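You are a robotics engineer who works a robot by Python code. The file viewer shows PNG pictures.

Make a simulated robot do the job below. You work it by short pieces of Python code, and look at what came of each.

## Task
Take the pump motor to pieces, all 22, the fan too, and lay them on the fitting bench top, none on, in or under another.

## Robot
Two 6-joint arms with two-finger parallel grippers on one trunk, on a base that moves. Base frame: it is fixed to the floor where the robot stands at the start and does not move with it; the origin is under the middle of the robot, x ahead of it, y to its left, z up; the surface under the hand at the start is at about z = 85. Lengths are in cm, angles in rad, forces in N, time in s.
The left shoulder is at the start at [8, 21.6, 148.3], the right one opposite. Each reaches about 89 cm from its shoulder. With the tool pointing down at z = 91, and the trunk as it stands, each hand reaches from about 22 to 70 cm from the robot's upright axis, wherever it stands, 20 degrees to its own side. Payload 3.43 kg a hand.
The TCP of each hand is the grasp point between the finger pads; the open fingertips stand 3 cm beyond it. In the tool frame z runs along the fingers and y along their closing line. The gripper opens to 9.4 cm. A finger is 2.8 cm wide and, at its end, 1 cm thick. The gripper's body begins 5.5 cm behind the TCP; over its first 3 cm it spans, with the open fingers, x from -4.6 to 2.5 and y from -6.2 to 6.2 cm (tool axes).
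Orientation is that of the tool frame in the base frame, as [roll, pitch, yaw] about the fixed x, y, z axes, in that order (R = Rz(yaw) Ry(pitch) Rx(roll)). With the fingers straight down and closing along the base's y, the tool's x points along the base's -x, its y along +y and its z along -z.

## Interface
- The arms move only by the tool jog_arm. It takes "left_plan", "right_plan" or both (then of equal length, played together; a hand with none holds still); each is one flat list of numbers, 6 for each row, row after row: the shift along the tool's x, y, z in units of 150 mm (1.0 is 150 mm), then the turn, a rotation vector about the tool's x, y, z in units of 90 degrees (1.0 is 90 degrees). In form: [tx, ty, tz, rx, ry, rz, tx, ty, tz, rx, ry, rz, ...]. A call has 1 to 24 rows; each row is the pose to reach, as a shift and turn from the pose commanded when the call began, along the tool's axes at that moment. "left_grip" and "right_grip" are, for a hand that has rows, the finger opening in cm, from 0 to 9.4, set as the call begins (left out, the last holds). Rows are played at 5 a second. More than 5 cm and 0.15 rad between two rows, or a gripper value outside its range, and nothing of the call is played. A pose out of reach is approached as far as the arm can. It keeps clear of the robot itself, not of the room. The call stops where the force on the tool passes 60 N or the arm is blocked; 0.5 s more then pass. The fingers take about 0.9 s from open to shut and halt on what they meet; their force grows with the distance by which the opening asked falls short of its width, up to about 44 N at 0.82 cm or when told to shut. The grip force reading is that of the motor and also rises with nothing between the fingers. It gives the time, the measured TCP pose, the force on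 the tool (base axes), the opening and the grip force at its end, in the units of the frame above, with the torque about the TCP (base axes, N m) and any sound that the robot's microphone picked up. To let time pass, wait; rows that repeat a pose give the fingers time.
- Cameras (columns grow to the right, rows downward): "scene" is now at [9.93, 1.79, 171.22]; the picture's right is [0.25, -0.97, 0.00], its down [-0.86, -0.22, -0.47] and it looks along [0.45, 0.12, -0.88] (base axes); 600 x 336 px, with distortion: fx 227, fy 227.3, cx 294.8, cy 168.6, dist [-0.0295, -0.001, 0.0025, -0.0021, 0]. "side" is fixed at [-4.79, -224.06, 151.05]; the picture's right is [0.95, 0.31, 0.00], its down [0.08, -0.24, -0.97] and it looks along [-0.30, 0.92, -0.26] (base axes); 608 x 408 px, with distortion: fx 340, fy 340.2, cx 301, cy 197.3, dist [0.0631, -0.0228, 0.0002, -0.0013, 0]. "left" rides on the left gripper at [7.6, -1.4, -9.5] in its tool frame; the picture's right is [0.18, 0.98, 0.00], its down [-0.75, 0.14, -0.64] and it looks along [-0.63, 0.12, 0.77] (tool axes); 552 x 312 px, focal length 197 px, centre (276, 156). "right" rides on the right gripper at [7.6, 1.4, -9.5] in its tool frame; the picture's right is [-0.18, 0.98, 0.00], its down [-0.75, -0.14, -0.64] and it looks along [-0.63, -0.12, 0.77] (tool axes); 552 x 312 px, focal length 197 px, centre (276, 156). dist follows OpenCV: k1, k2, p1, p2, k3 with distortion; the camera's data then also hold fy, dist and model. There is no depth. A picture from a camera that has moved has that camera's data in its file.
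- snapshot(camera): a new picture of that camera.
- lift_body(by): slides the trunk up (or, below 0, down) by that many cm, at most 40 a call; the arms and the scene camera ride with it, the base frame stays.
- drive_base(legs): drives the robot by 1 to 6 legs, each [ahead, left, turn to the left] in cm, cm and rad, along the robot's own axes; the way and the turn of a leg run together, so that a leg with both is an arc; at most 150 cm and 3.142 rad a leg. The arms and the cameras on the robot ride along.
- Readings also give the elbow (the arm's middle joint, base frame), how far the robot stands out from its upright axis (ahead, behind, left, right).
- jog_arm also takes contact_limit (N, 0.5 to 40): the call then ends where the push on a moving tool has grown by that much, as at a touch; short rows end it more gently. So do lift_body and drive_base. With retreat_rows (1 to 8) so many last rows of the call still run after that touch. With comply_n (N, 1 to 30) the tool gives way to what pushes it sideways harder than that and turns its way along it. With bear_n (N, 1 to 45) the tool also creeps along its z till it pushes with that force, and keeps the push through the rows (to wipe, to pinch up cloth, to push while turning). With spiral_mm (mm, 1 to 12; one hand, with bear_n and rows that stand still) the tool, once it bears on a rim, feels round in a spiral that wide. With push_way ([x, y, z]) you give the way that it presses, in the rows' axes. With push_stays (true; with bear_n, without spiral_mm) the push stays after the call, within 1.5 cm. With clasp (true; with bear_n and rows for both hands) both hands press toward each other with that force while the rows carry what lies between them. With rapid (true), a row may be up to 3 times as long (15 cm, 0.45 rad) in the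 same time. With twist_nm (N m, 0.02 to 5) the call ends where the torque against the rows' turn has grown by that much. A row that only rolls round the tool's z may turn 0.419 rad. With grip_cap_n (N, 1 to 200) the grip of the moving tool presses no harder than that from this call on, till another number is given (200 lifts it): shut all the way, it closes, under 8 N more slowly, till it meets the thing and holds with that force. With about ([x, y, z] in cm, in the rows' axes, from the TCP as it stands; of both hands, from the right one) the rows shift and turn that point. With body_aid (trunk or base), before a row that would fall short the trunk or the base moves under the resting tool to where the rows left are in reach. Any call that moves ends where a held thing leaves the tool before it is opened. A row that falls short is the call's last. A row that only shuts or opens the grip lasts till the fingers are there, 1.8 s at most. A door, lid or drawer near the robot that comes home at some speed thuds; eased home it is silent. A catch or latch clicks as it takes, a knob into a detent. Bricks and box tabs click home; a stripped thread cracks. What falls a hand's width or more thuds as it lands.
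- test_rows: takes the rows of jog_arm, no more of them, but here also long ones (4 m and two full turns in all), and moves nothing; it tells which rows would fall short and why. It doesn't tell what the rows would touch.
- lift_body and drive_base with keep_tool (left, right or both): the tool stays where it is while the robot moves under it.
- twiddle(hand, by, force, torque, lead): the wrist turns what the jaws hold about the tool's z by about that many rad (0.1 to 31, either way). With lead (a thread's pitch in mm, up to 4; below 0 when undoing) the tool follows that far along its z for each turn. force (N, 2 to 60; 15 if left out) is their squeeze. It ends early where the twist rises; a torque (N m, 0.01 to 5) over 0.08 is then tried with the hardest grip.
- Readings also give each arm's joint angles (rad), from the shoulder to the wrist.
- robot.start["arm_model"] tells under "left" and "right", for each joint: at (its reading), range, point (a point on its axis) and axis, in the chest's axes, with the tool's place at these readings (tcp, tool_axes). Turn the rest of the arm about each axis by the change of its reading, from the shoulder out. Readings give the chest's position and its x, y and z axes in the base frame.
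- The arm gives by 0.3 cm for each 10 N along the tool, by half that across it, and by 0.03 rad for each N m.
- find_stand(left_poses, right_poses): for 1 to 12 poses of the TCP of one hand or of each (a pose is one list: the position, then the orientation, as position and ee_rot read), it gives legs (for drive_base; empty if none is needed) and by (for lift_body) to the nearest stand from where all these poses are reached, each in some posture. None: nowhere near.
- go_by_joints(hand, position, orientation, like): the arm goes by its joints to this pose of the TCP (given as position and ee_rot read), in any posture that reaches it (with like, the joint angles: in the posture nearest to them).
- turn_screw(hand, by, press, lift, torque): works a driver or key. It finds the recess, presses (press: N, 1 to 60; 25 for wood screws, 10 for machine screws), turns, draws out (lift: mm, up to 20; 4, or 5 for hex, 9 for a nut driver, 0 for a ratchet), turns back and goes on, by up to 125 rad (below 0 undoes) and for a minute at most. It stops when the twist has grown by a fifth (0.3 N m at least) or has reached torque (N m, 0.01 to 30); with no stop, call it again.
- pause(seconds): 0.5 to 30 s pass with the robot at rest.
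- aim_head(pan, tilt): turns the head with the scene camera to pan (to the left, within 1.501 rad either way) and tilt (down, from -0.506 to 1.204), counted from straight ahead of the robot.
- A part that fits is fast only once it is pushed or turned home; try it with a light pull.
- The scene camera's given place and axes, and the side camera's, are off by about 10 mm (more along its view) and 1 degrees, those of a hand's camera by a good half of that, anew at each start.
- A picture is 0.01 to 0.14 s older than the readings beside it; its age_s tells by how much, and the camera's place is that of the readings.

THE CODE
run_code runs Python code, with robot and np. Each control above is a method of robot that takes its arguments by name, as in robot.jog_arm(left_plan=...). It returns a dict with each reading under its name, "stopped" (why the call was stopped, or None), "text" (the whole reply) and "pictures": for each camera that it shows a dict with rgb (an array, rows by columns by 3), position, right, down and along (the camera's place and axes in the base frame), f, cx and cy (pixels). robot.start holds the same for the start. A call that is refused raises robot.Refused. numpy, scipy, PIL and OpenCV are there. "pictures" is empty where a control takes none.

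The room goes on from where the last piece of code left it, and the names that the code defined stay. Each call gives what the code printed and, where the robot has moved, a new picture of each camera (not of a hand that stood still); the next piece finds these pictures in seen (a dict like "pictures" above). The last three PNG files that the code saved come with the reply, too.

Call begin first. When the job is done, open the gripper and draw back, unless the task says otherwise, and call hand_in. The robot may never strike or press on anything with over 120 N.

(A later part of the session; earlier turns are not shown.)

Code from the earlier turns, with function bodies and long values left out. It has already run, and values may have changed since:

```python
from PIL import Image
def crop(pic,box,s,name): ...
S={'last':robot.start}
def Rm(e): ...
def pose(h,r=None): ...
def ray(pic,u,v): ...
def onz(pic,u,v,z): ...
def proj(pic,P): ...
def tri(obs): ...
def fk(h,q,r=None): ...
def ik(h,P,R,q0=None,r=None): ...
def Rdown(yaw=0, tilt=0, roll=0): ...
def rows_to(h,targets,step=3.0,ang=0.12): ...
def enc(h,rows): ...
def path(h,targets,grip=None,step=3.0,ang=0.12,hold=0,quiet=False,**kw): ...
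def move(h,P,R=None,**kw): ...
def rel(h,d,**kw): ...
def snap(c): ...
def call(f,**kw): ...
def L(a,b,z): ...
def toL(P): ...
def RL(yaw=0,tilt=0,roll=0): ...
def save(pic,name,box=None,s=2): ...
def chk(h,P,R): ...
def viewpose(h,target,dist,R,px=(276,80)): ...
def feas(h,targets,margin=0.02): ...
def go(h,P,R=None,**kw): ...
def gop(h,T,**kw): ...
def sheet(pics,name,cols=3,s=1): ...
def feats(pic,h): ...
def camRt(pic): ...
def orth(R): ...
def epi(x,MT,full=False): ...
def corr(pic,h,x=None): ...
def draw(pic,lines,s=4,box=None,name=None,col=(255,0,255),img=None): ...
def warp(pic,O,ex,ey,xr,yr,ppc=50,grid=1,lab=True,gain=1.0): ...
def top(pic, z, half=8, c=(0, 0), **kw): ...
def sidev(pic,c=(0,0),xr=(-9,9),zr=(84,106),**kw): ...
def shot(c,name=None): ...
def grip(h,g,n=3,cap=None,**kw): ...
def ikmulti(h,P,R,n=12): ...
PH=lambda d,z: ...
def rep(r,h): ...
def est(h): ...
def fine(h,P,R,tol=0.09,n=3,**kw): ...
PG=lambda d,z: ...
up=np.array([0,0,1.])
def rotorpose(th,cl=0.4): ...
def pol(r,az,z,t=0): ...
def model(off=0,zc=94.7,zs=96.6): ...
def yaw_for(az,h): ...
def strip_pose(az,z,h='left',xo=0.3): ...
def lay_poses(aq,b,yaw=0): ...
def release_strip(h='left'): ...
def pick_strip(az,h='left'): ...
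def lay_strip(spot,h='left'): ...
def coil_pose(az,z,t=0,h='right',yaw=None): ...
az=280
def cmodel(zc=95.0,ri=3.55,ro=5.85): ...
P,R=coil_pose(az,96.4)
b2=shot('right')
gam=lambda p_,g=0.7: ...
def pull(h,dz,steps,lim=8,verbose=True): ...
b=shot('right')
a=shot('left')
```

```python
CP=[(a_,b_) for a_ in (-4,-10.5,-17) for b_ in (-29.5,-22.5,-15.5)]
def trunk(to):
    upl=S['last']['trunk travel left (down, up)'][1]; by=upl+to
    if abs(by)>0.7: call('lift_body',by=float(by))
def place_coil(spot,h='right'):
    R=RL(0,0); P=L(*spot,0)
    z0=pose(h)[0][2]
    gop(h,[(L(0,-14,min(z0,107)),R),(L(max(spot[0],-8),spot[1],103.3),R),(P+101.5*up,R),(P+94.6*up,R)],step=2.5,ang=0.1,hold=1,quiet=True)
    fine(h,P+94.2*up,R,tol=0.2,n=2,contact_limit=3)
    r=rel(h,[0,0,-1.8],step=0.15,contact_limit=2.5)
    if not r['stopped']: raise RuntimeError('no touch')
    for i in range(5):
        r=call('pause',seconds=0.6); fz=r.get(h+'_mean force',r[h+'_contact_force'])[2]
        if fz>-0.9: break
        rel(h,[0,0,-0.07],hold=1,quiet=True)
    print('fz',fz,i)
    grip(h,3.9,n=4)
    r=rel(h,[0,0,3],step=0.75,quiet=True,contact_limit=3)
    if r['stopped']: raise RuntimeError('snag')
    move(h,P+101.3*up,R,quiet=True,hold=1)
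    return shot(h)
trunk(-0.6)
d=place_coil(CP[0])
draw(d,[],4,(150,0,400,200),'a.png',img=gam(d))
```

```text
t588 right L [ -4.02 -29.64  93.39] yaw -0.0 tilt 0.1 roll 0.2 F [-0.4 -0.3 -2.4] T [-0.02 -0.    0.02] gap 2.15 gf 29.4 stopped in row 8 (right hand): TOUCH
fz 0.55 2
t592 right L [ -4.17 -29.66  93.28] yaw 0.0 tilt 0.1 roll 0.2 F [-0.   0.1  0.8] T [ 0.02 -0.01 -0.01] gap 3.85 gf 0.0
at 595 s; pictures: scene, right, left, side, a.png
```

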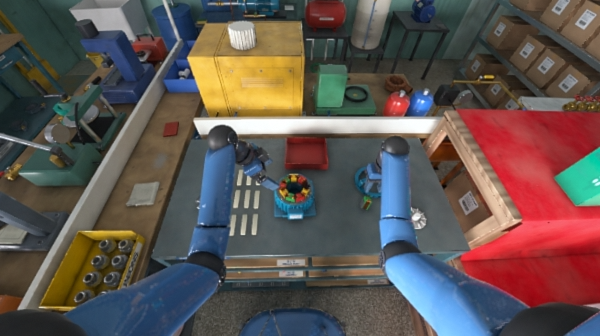

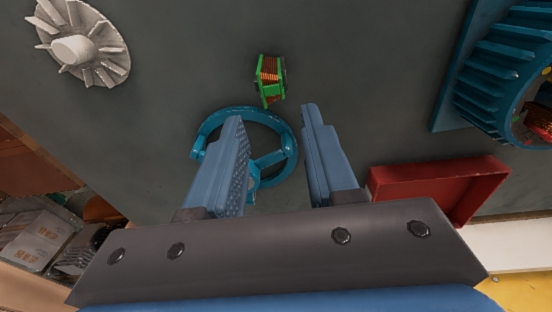

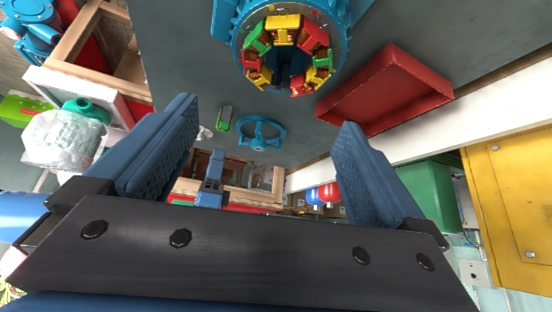

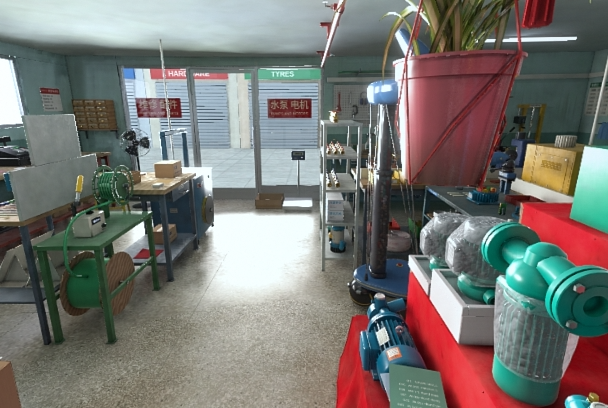

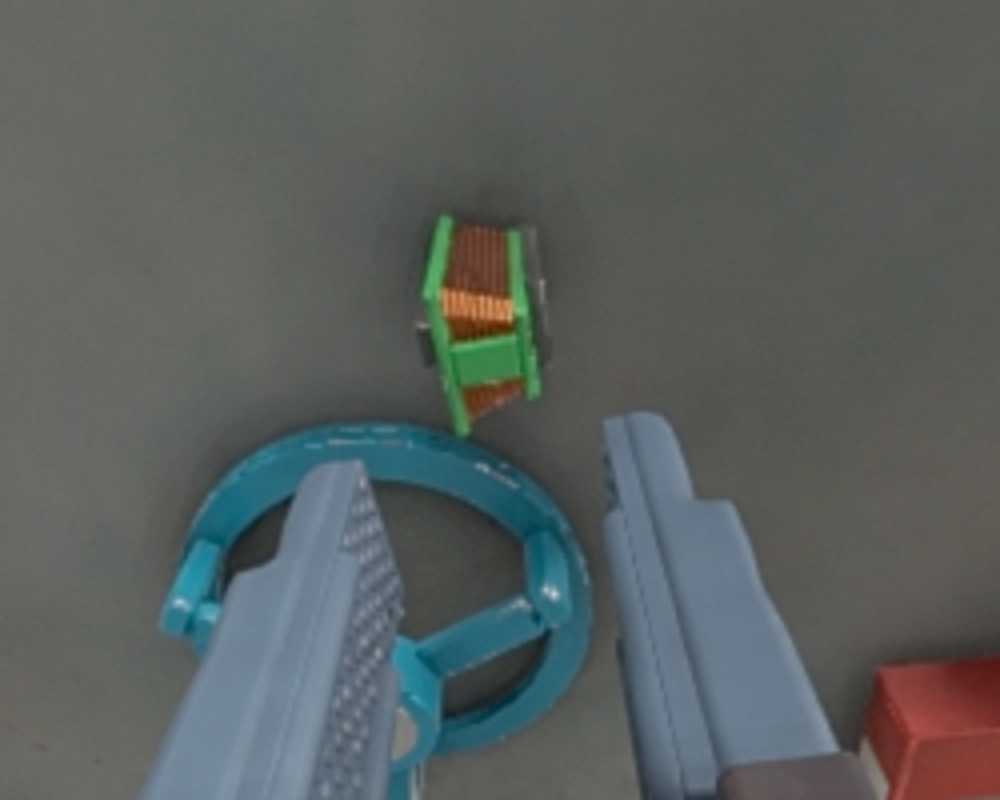

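```python
go('left',L(-6,21,109),RL(-70,38),quiet=True)
def pick_coil(az,t=-0.3,h='right'):
    P,R=coil_pose(az,96.4,t)
    sh=np.array(fk(h,S['last'][h+'_joint angles'])[2][1]); rr=np.linalg.norm((P-sh)[:2])
    upl=S['last']['trunk travel left (down, up)'][1]; ztop=sh[2]+upl
    tr=min(-0.6,(96.4+20.5+np.sqrt(67.0**2-rr**2))-ztop)
    Pc=pose(h)[0]
    gop(h,[(L(-3,-12,102.5),RL(0,0)),(L(-3,-8,102.5-tr*0.9),RL(0,0))],quiet=True,grip=3.8)
    trunk(tr)
    gop(h,[(P+5.2*up,R),(P+3.2*up,R)],grip=3.8,quiet=True,hold=1); fine(h,P+3.0*up,R,tol=0.15,n=2)
    r=go(h,P,R,step=0.4,hold=1,contact_limit=3,quiet=True)
    if r['stopped']: raise RuntimeError('touch on the way down')
    print('az',az,'trunk',round(tr,1),'err',fine(h,P,R,tol=0.12,contact_limit=3))
    a=shot(h)
    r=grip(h,0,n=6,cap=30)
    if not 2.0<r[h+'_finger_gap']<2.3: raise RuntimeError('gap')
    r=pull(h,0,[0.5,0.8],lim=9); 
    if r['stopped']: raise RuntimeError('tight')
    r=pull(h,0,[1.7,2,2.2],verbose=False)
    if r['stopped']: raise RuntimeError('tight')
    r=rel(h,[0,0,105.0-pose(h)[0][2]],step=0.4,hold=3,contact_limit=6)
    if r['stopped'] or not -3.2<r[h+'_mean force'][2]<-1.4: raise RuntimeError('load')
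    b=shot(h)
    trunk(-0.6)
    return a,b
a,b=pick_coil(320); d=place_coil(CP[1])
sheet([gam(x_) for x_ in (a,b,d)],'a.png',2,1.5)
```

```text
az 320 trunk -1.2 err [-0.05 -0.07 -0.03]
t606 right L [ 3.41 -3.27 96.42] yaw 50.2 tilt 0.1 roll 0.0 F [-0.5  1.5  0.3] T [0.07 0.07 0.06] gap 2.17 gf 26.0 
t608 right L [ 3.21 -3.27 96.72] yaw 50.2 tilt 0.2 roll 0.2 F [-0.3  2.8 -3.7] T [0.09 0.07 0.11] gap 2.17 gf 25.5 
t609 right L [ 3.37 -3.28 97.57] yaw 50.1 tilt 0.2 roll 0.1 F [-0.3  1.8 -3.4] T [0.07 0.07 0.05] gap 2.17 gf 25.7 
t616 right L [  3.45  -3.13 105.13] yaw 50.1 tilt 0.1 roll -0.1 F [-0.4 -0.1 -2.6] T [-0.    0.02  0.02] gap 2.17 gf 26.0 
t623 right L [ -3.94 -22.69  93.39] yaw -0.2 tilt -0.4 roll -0.1 F [-0.1 -0.2 -2.7] T [ 0.02  0.01 -0.02] gap 2.17 gf 26.1 stopped in row 7 (right hand): TOUCH
fz 0.85 1
t626 right L [ -4.04 -22.54  93.22] yaw 0.0 tilt -0.1 roll -0.0 F [ 0.1 -0.2  0.7] T [-0.03 -0.03  0.  ] gap 3.85 gf 0.1
at 629 s; pictures: scene, right, left, side, a.png
```

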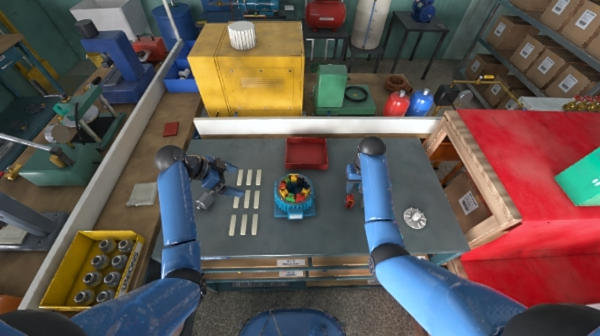

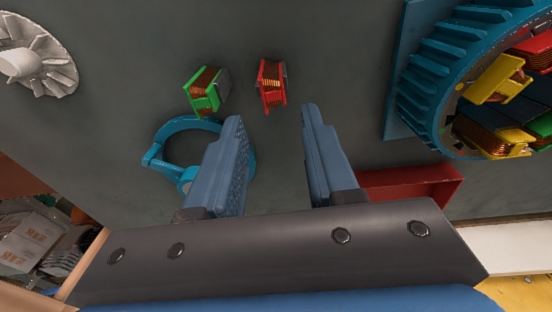

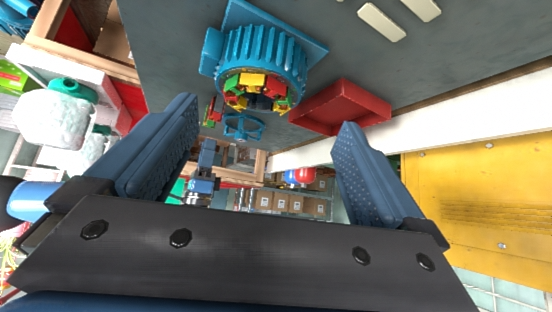

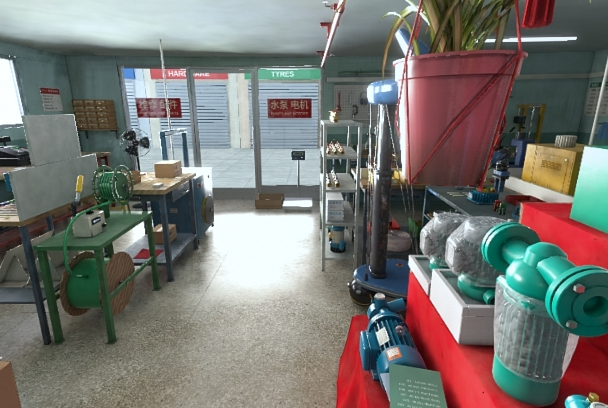

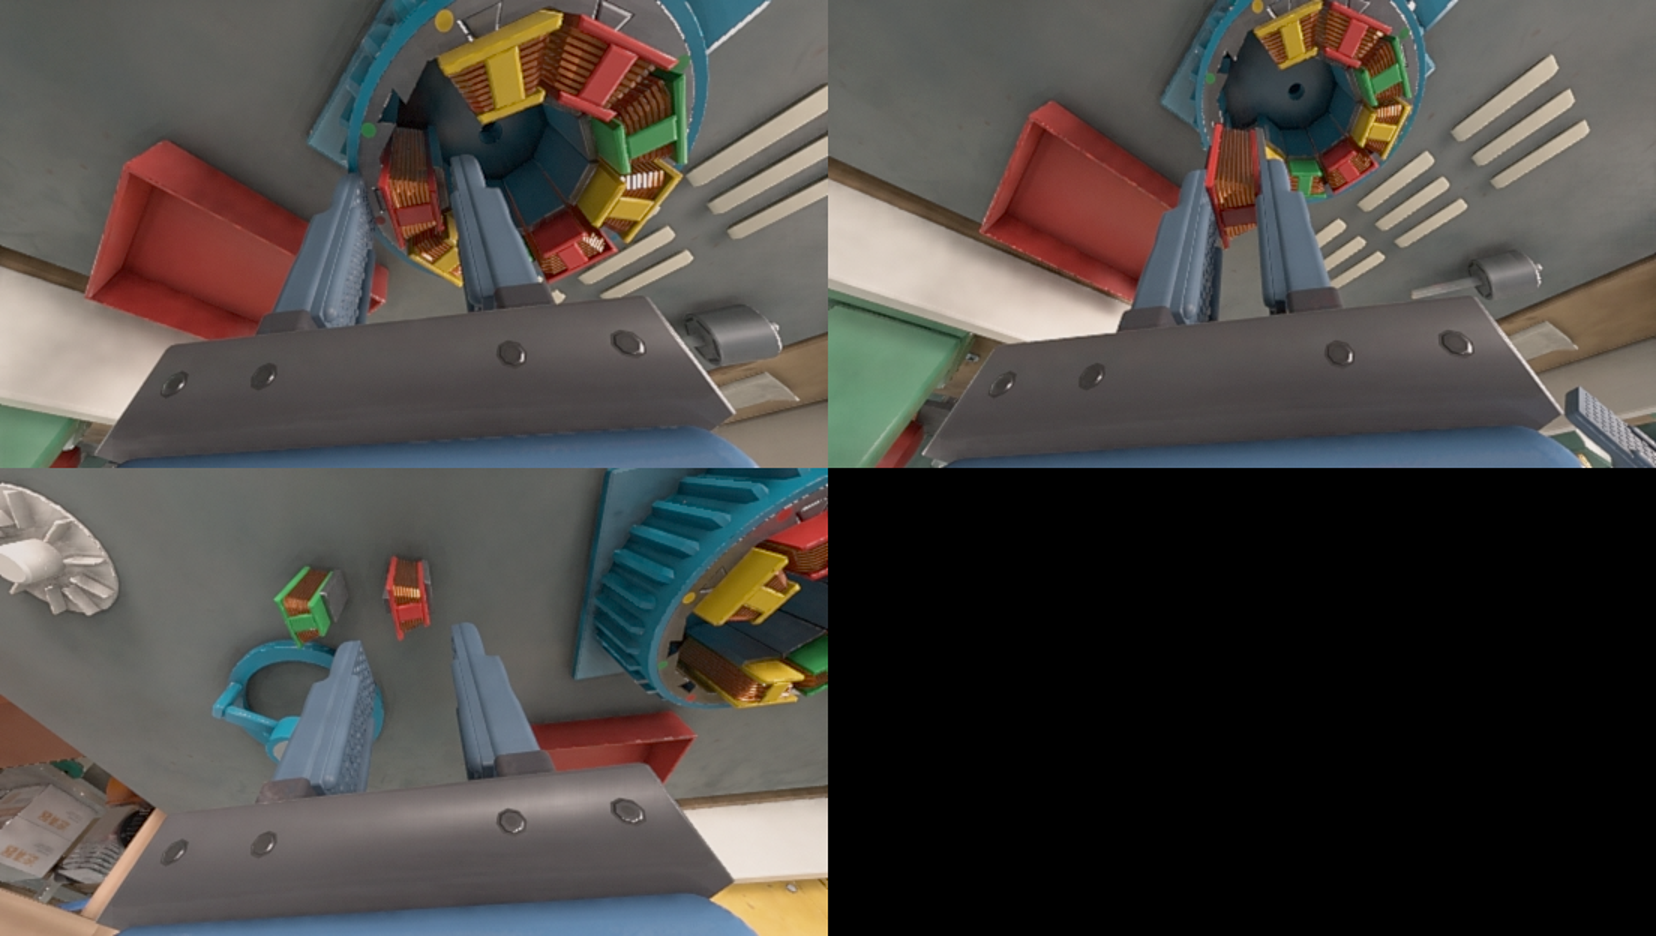

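```python
out=[]
for az,k in [(0,2),(40,3)]:
    a,b=pick_coil(az); d=place_coil(CP[k]); out+=[b,d]
sheet([gam(x_) for x_ in out],'a.png',2,1.5)
```

```text
az 0 trunk -5.4 err [-0.03 -0.05 -0.02]
t641 right L [ 4.56 -0.32 96.47] yaw 90.1 tilt 0.4 roll 0.1 F [-1.7 -0.1  0.5] T [0.03 0.02 0.08] gap 2.16 gf 25.2 
t642 right L [ 4.58 -0.29 96.87] yaw 90.1 tilt 0.2 roll 0.4 F [-2.5 -0.2 -2.8] T [-0.03  0.09  0.07] gap 2.16 gf 24.9 
t643 right L [ 4.62 -0.3  97.51] yaw 90.2 tilt 0.2 roll 0.4 F [-3.   0.1 -3.2] T [-0.02  0.12  0.11] gap 2.16 gf 25.4 
t651 right L [  4.6   -0.42 104.97] yaw 90.0 tilt 0.2 roll 0.3 F [-0.2  0.2 -2.2] T [-0.04 -0.01 -0.03] gap 2.16 gf 25.6 
t660 right L [ -4.08 -15.58  93.49] yaw -0.3 tilt -0.1 roll 0.1 F [ 0.2 -0.5 -1. ] T [-0.01  0.    0.  ] gap 2.16 gf 25.4 stopped in row 7 (right hand): TOUCH
fz 0.28 2
t664 right L [ -4.15 -15.54  93.43] yaw -0.2 tilt 0.2 roll 0.1 F [ 0.4 -0.1  0.4] T [-0.   -0.01 -0.01] gap 3.85 gf 0.0 
az 40 trunk -6.1 err [ 0.08 -0.05  0.08]
t678 right L [ 3.58  2.75 96.26] yaw -49.6 tilt 0.3 roll 0.0 F [-1.2 -0.8  0.8] T [0.02 0.23 0.03] gap 2.18 gf 25.7 
t680 right L [ 3.75  2.57 96.8 ] yaw -49.9 tilt 0.3 roll -0.2 F [-2.  -0.2 -3. ] T [0.   0.05 0.06] gap 2.18 gf 25.9 
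t681 right L [ 3.64  2.7  97.57] yaw -49.9 tilt 0.3 roll -0.2 F [-1.7 -0.5 -2.5] T [0.01 0.07 0.07] gap 2.18 gf 25.9 
t688 right L [  3.75   2.67 104.95] yaw -50.0 tilt 0.4 roll -0.1 F [-0.   0.2 -2.6] T [-0.01  0.01  0.  ] gap 2.18 gf 26.1 
t698 right L [-10.42 -29.4   93.3 ] yaw -0.0 tilt -0.3 roll 0.2 F [ 0.9  0.3 -1.2] T [-0.04 -0.03  0.  ] gap 2.18 gf 26.3 stopped in row 8 (right hand): TOUCH
fz 0.85 2
t702 right L [-10.45 -29.47  93.17] yaw 0.1 tilt -0.0 roll 0.1 F [-0.2  0.2  0.4] T [-0.01 -0.01  0.01] gap 3.88 gf 0.1
at 704 s; pictures: scene, right, side, a.png
```

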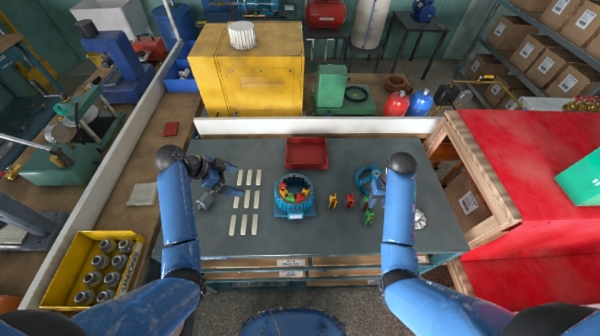

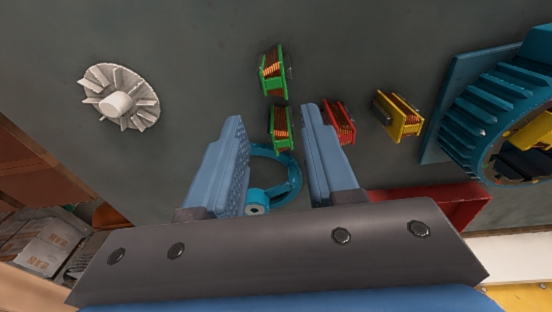

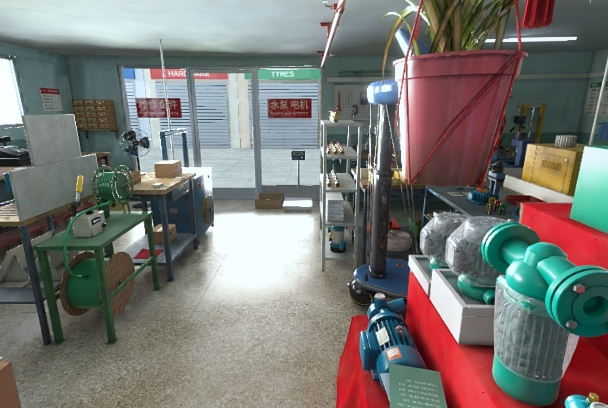

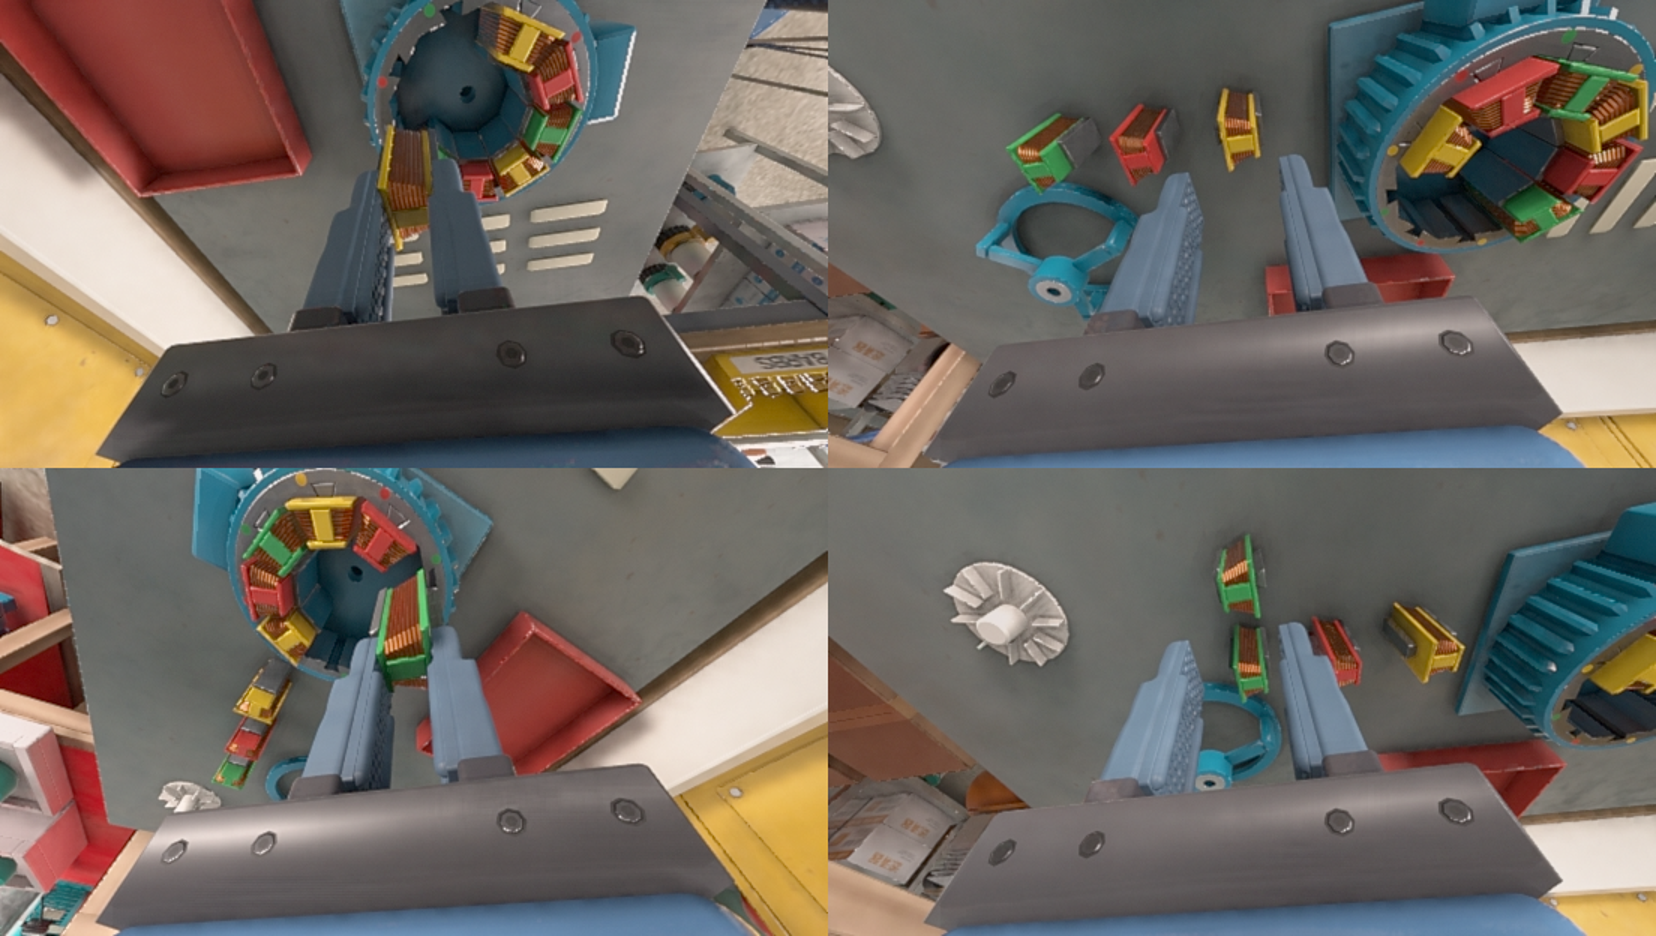

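```python
RC=4.69
out=[]
for az,k in [(80,4),(120,5)]:
    a,b=pick_coil(az); d=place_coil(CP[k]); out+=[b,d]
sheet([gam(x_) for x_ in out],'a.png',2,1.5)
```

```text
az 80 trunk -2.4 err [-0.02  0.08  0.09]
t717 right L [ 1.03  4.55 96.25] yaw -10.0 tilt -0.2 roll 0.1 F [-0.2 -0.2 -0. ] T [0.04 0.02 0.01] gap 2.17 gf 25.8 
t718 right L [ 1.09  4.53 96.73] yaw -10.0 tilt -0.2 roll 0.0 F [-1.  -0.3 -2.5] T [0.02 0.01 0.03] gap 2.17 gf 25.6 
t720 right L [ 0.97  4.49 97.4 ] yaw -10.0 tilt -0.2 roll 0.1 F [-0.8  0.3 -2.3] T [0.02 0.08 0.03] gap 2.17 gf 26.2 
t727 right L [  1.11   4.43 105.19] yaw -10.0 tilt -0.2 roll 0.1 F [ 0.4  0.5 -2.4] T [-0.01 -0.02 -0.05] gap 2.17 gf 25.7 
t735 right L [-10.73 -22.37  93.26] yaw -0.0 tilt 0.1 roll -0.3 F [ 0.1  0.3 -1.4] T [ 0.02  0.04 -0.01] gap 2.17 gf 25.9 stopped in row 9 (right hand): TOUCH
fz 0.98 2
t739 right L [-10.52 -22.51  93.22] yaw -0.0 tilt 0.2 roll -0.3 F [-0.1 -0.4  2. ] T [-0.04  0.02  0.  ] gap 3.85 gf 0.0 
az 120 trunk -0.6 err [ 0.06 -0.04 -0.08]
t752 right L [-2.14  4.17 96.56] yaw 30.2 tilt -0.2 roll -0.1 F [-0.2 -0.3  0.6] T [0.02 0.   0.01] gap 2.13 gf 25.2 
t754 right L [-2.16  4.16 96.87] yaw 30.2 tilt -0.2 roll -0.1 F [ 0.4 -1.7 -2. ] T [-0.05 -0.02  0.06] gap 2.13 gf 25.3 
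t755 right L [-1.93  4.2  97.75] yaw 30.4 tilt -0.2 roll -0.4 F [ 0.8 -2.3 -2.3] T [-0.09 -0.07  0.09] gap 2.13 gf 24.4 
t762 right L [ -2.21   4.27 104.86] yaw 30.4 tilt -0.2 roll -0.1 F [ 0.2 -0.1 -2.3] T [ 0.02 -0.03 -0.01] gap 2.13 gf 25.0 
t769 right L [-10.6  -15.34  93.5 ] yaw 0.2 tilt -0.1 roll 0.1 F [ 0.5  0.4 -1.8] T [0.01 0.02 0.01] gap 2.13 gf 24.9 stopped in row 8 (right hand): TOUCH
fz 0.64 1
t772 right L [-10.51 -15.42  93.37] yaw 0.2 tilt -0.1 roll -0.0 F [-0.1  0.3  0.8] T [-0.    0.03  0.  ] gap 3.85 gf 0.1
at 774 s; pictures: scene, right, side, a.png
```

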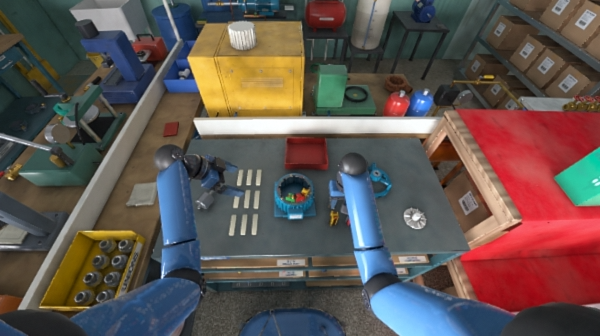

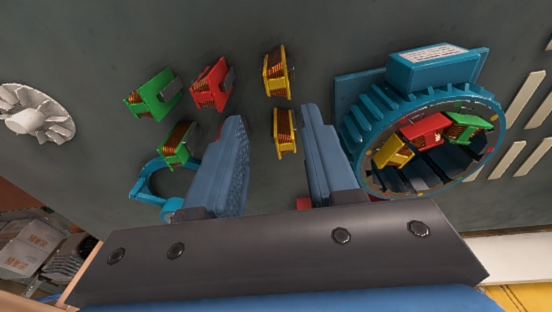

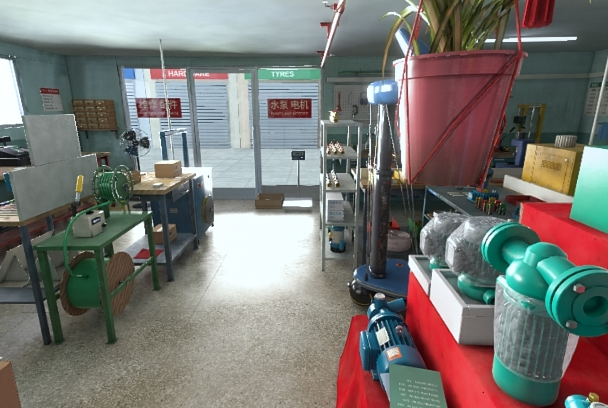

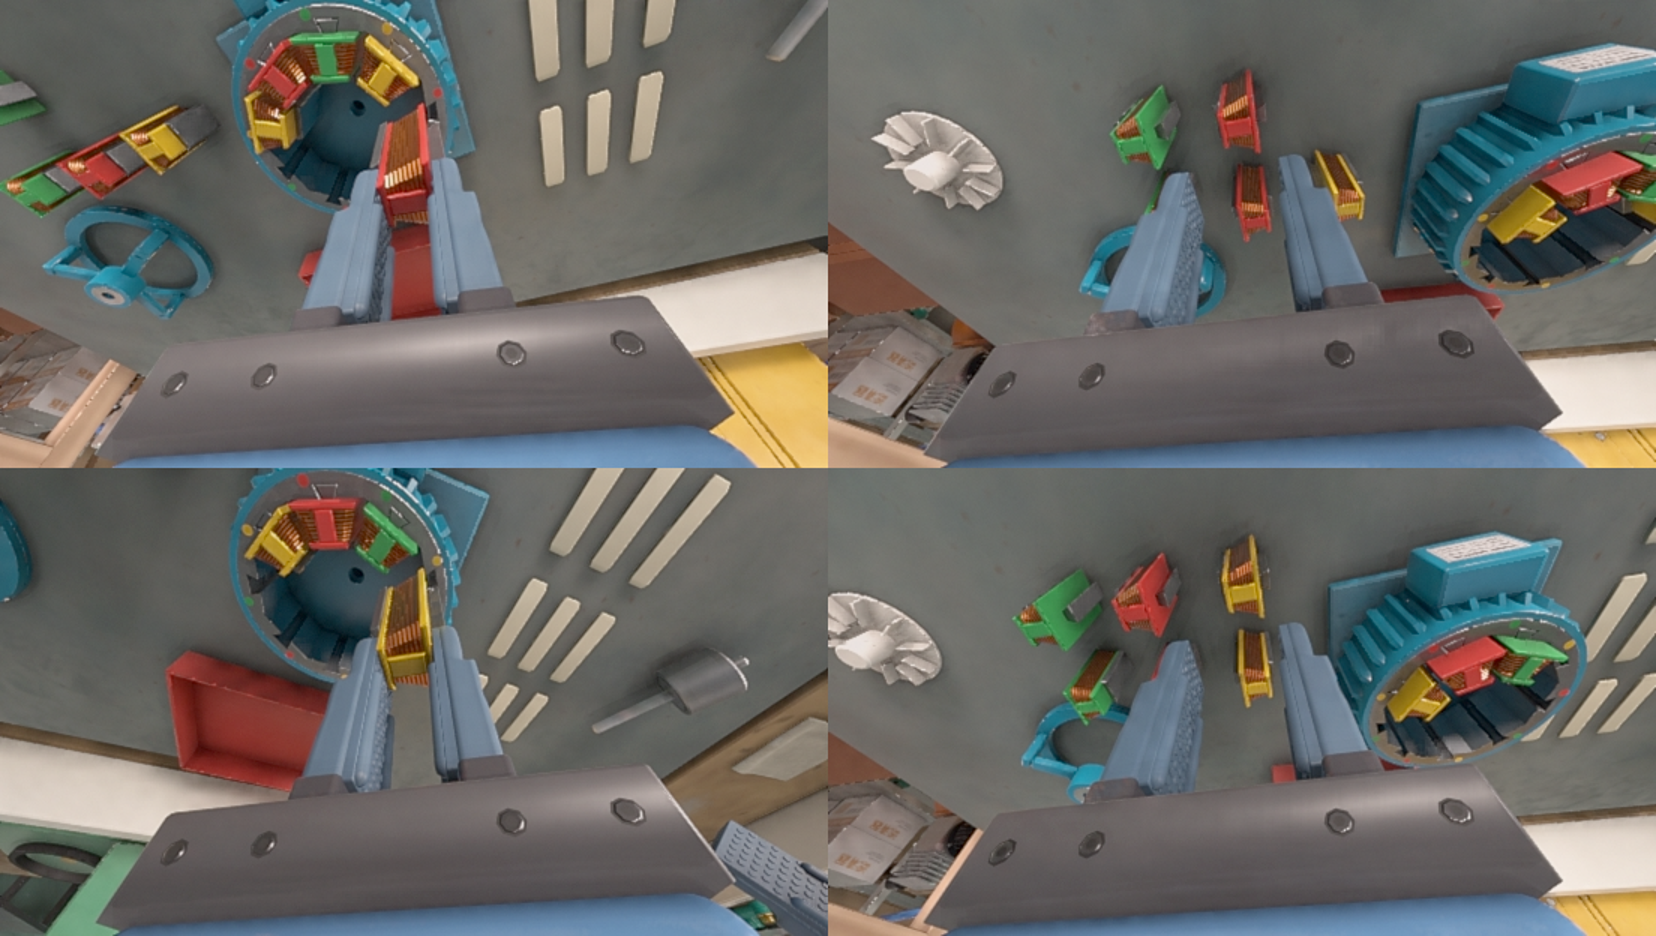

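```python
out=[]
for az,k,t in [(160,6,-0.3),(200,7,-0.3),(240,8,0)]:
    a,b=pick_coil(az,t); d=place_coil(CP[k]); out+=[b,d]
sheet([gam(x_) for x_ in out],'a.png',2,1.5)
```

```text
az 160 trunk -0.6 err [ 0.03 -0.1   0.03]
t784 right L [-4.33  2.   96.38] yaw 70.3 tilt 0.1 roll -0.2 F [-0.4 -0.2  0.5] T [0.   0.   0.02] gap 2.16 gf 26.4 
t785 right L [-4.36  1.82 96.83] yaw 70.3 tilt 0.1 roll -0.2 F [-0.1 -0.  -2.3] T [ 0.04 -0.    0.  ] gap 2.16 gf 26.1 
t786 right L [-4.19  1.76 97.64] yaw 70.1 tilt 0.2 roll -0.1 F [-0.4  0.8 -2.8] T [0.07 0.02 0.  ] gap 2.16 gf 25.9 
t794 right L [ -4.29   1.96 105.03] yaw 70.4 tilt 0.2 roll -0.1 F [ 0.3 -0.2 -2.1] T [ 0.03  0.02 -0.02] gap 2.16 gf 26.2 
t804 right L [-16.91 -29.64  93.51] yaw 0.2 tilt -0.1 roll 0.1 F [-0.5  0.2 -1.3] T [-0.02  0.02  0.01] gap 2.16 gf 25.6 stopped in row 7 (right hand): TOUCH
fz 0.88 2
t808 right L [-17.08 -29.68  93.26] yaw -0.1 tilt -0.3 roll 0.0 F [-0.1  0.3  0.5] T [-0.    0.03  0.01] gap 3.84 gf 0.0 
az 200 trunk -0.6 err [ 0.11  0.13 -0.11]
t825 right L [-4.63 -1.45 96.42] yaw 110.2 tilt 0.2 roll -0.1 F [ 1.  -0.3  0.4] T [-0.05 -0.02  0.17] gap 2.16 gf 25.7 
t826 right L [-4.7  -1.48 96.92] yaw 110.0 tilt 0.1 roll -0.0 F [ 2.5  0.  -3.4] T [ 0.02 -0.08  0.04] gap 2.16 gf 25.3 
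t827 right L [-4.59 -1.39 97.58] yaw 109.9 tilt 0.2 roll 0.1 F [ 0.   0.1 -2.2] T [-0.01  0.03  0.03] gap 2.16 gf 25.7 
t834 right L [ -4.39  -1.46 104.97] yaw 109.9 tilt 0.2 roll 0.1 F [ 0.2 -0.2 -2.5] T [ 0.01 -0.    0.  ] gap 2.16 gf 25.5 
t844 right L [-16.93 -22.59  93.49] yaw 0.1 tilt -0.2 roll -0.2 F [-0.6 -0.  -2.1] T [ 0.03 -0.01 -0.01] gap 2.16 gf 25.1 stopped in row 7 (right hand): TOUCH
fz 0.6 1
t847 right L [-17.14 -22.47  93.35] yaw 0.0 tilt 0.1 roll -0.2 F [ 0.1 -0.3  0.5] T [ 0.02 -0.01  0.03] gap 3.87 gf 0.0 
az 240 trunk -0.6 err [-0.08  0.03 -0.  ]
t861 right L [-2.21 -4.18 96.5 ] yaw -29.8 tilt 0.1 roll 0.1 F [0.9 0.4 0. ] T [ 0.04 -0.07  0.07] gap 2.15 gf 25.9 
t862 right L [-2.29 -4.2  96.91] yaw -29.8 tilt -0.1 roll 0.3 F [ 1.7  2.6 -3.2] T [ 0.1  -0.1   0.07] gap 2.15 gf 25.6 
t863 right L [-2.14 -4.27 97.45] yaw -29.9 tilt -0.1 roll 0.0 F [ 0.8  1.9 -3. ] T [0.14 0.03 0.02] gap 2.15 gf 25.6 
t870 right L [ -2.45  -4.12 105.02] yaw -29.9 tilt 0.1 roll 0.0 F [-0.3 -0.5 -2. ] T [-0.01 -0.01 -0.02] gap 2.15 gf 26.3 
t878 right L [-16.81 -15.35  93.56] yaw -0.1 tilt 0.1 roll -0.4 F [-0.3 -0.1 -2.6] T [ 0.02 -0.04 -0.02] gap 2.15 gf 25.8 stopped in row 7 (right hand): TOUCH
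fz 0.39 2
t882 right L [-17.09 -15.33  93.44] yaw -0.1 tilt 0.2 roll -0.3 F [0.4 0.  0.2] T [ 0.02  0.   -0.02] gap 3.86 gf 0.0
at 884 s; pictures: scene, right, side, a.png
```

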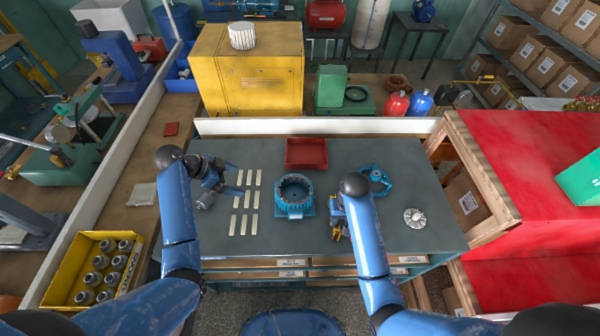

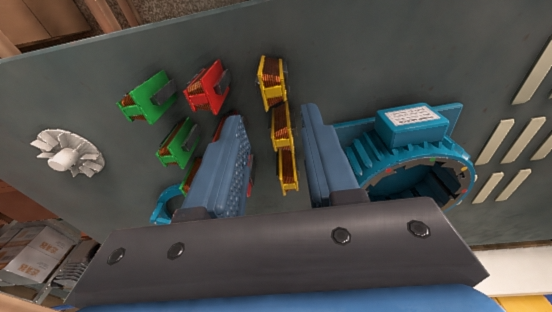

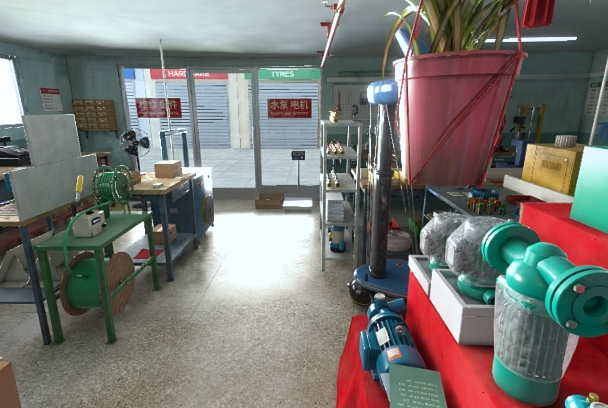

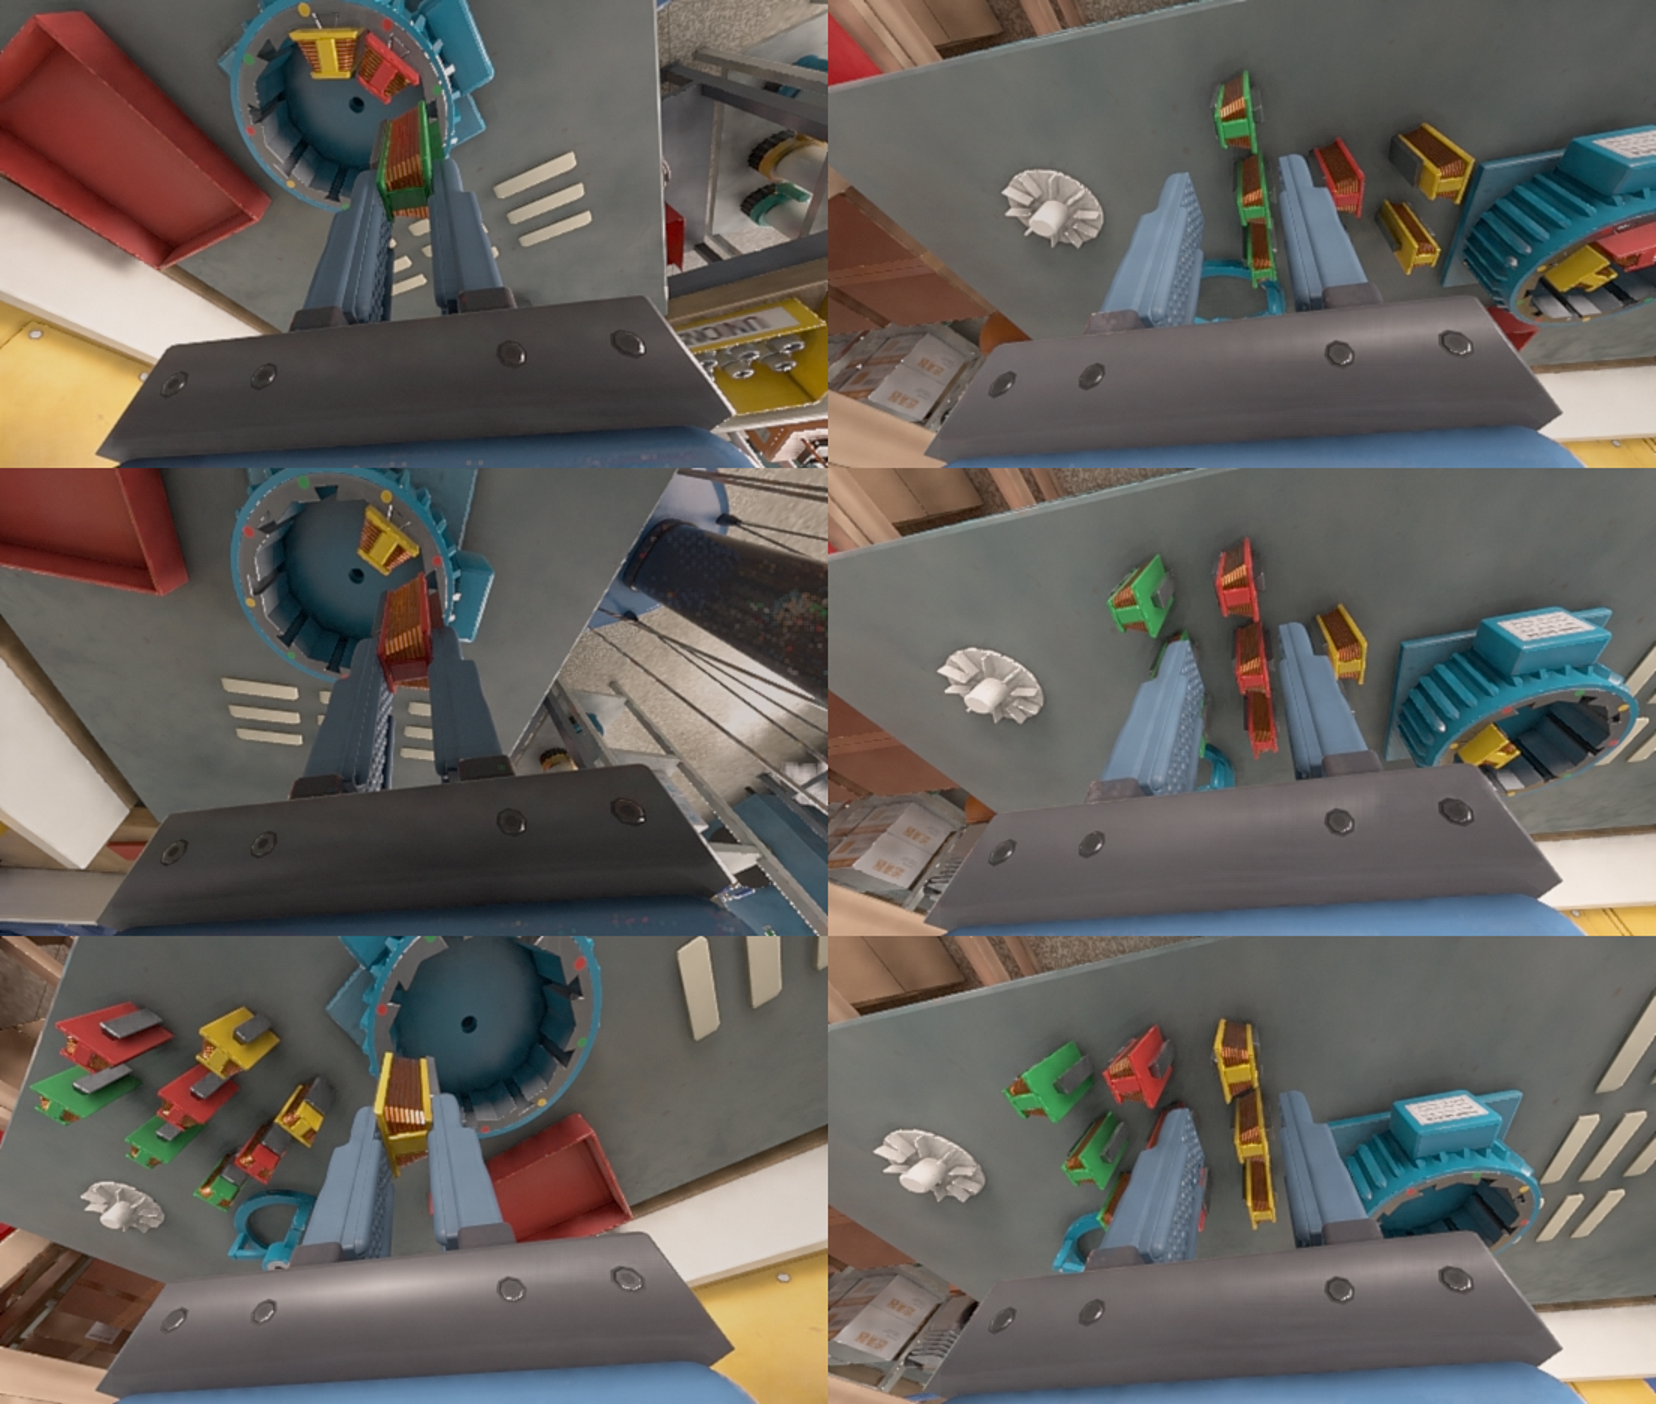

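```python
gop('right',[(L(-6,-16,104),RL(0,5)),(L(3,-22,112),RL(0,0))],grip=9.4,hold=1,quiet=True); v1=shot('right')
gop('right',[(L(-1,-34,109),RL(-60,0))],hold=1,quiet=True); v2=shot('right')
gop('right',[(L(-1,-31,101),RL(-20,35))],hold=1,quiet=True); v2b=shot('right')
gop('right',[(L(-4,-36,108),RL(0,25))],quiet=True)
gop('left',[(L(0,8,106),RL(-30,5)),(L(3,0,103),RL(-10,0))],hold=1,quiet=True); v3=shot('left')
gop('left',[(L(3,14,111),RL(0,0)),(L(4,24,113),RL(0,0))],hold=1,quiet=True); v4=shot('left')
gop('left',[(L(-2,24,108),RL(70,0))],hold=1,quiet=True); v5=shot('left')
sheet([gam(v1),gam(v2),gam(v2b),v3['rgb'],v4['rgb'],v5['rgb']],'a.png',2,1.6)
save(v3,'b.png',(170,0,380,150),6)
```

```text
infeasible [  2.28  24.05 111.57] [ 0.04  0.61  0.    1.38  0.   -1.99  0.32] 0.0
Traceback (most recent call last):
  File "code65", line 8, in <module>
    gop('left',[(L(-2,24,108),RL(70,0))],hold=1,quiet=True); v5=shot('left')
    ~~~^^^^^^^^^^^^^^^^^^^^^^^^^^^^^^^^^^^^^^^^^^^^^^^^^^^^
  File "code10", line 13, in gop
    if not feas(h,T): raise RuntimeError('infeasible')
                      ^^^^^^^^^^^^^^^^^^^^^^^^^^^^^^^^
RuntimeError: infeasible
at 899 s; pictures: scene, right, left, side
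```

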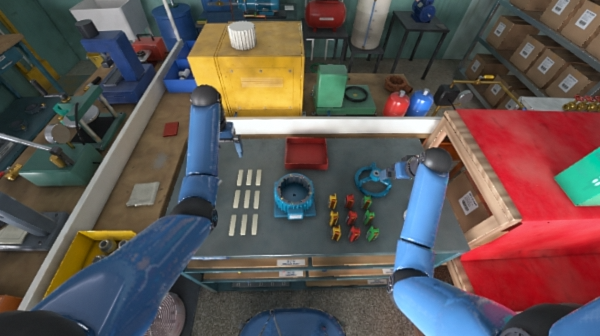

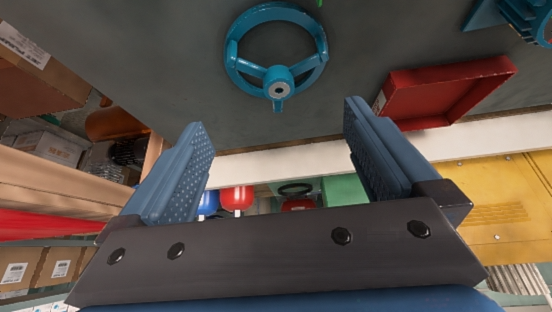

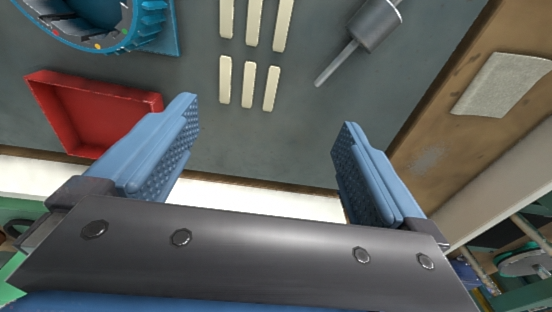

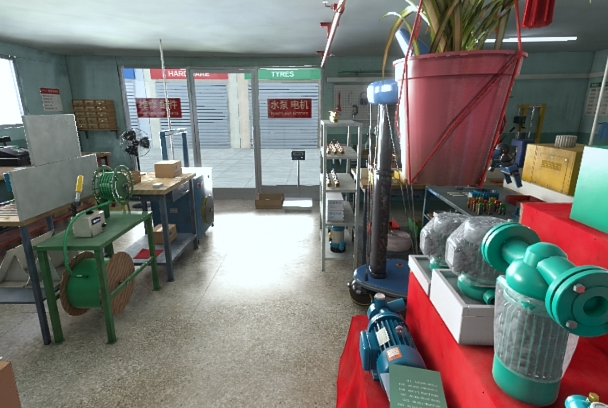

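```python
sheet([gam(v1),gam(v2),gam(v2b),v4['rgb']],'a.png',2,1.6)
save(v3,'b.png',(170,0,380,150),6)
im=Image.fromarray(gam(v2b)); im.resize((1104,624),Image.BICUBIC).save('c.png')
```

```text
at 899 s; pictures: a.png, b.png, c.png
```

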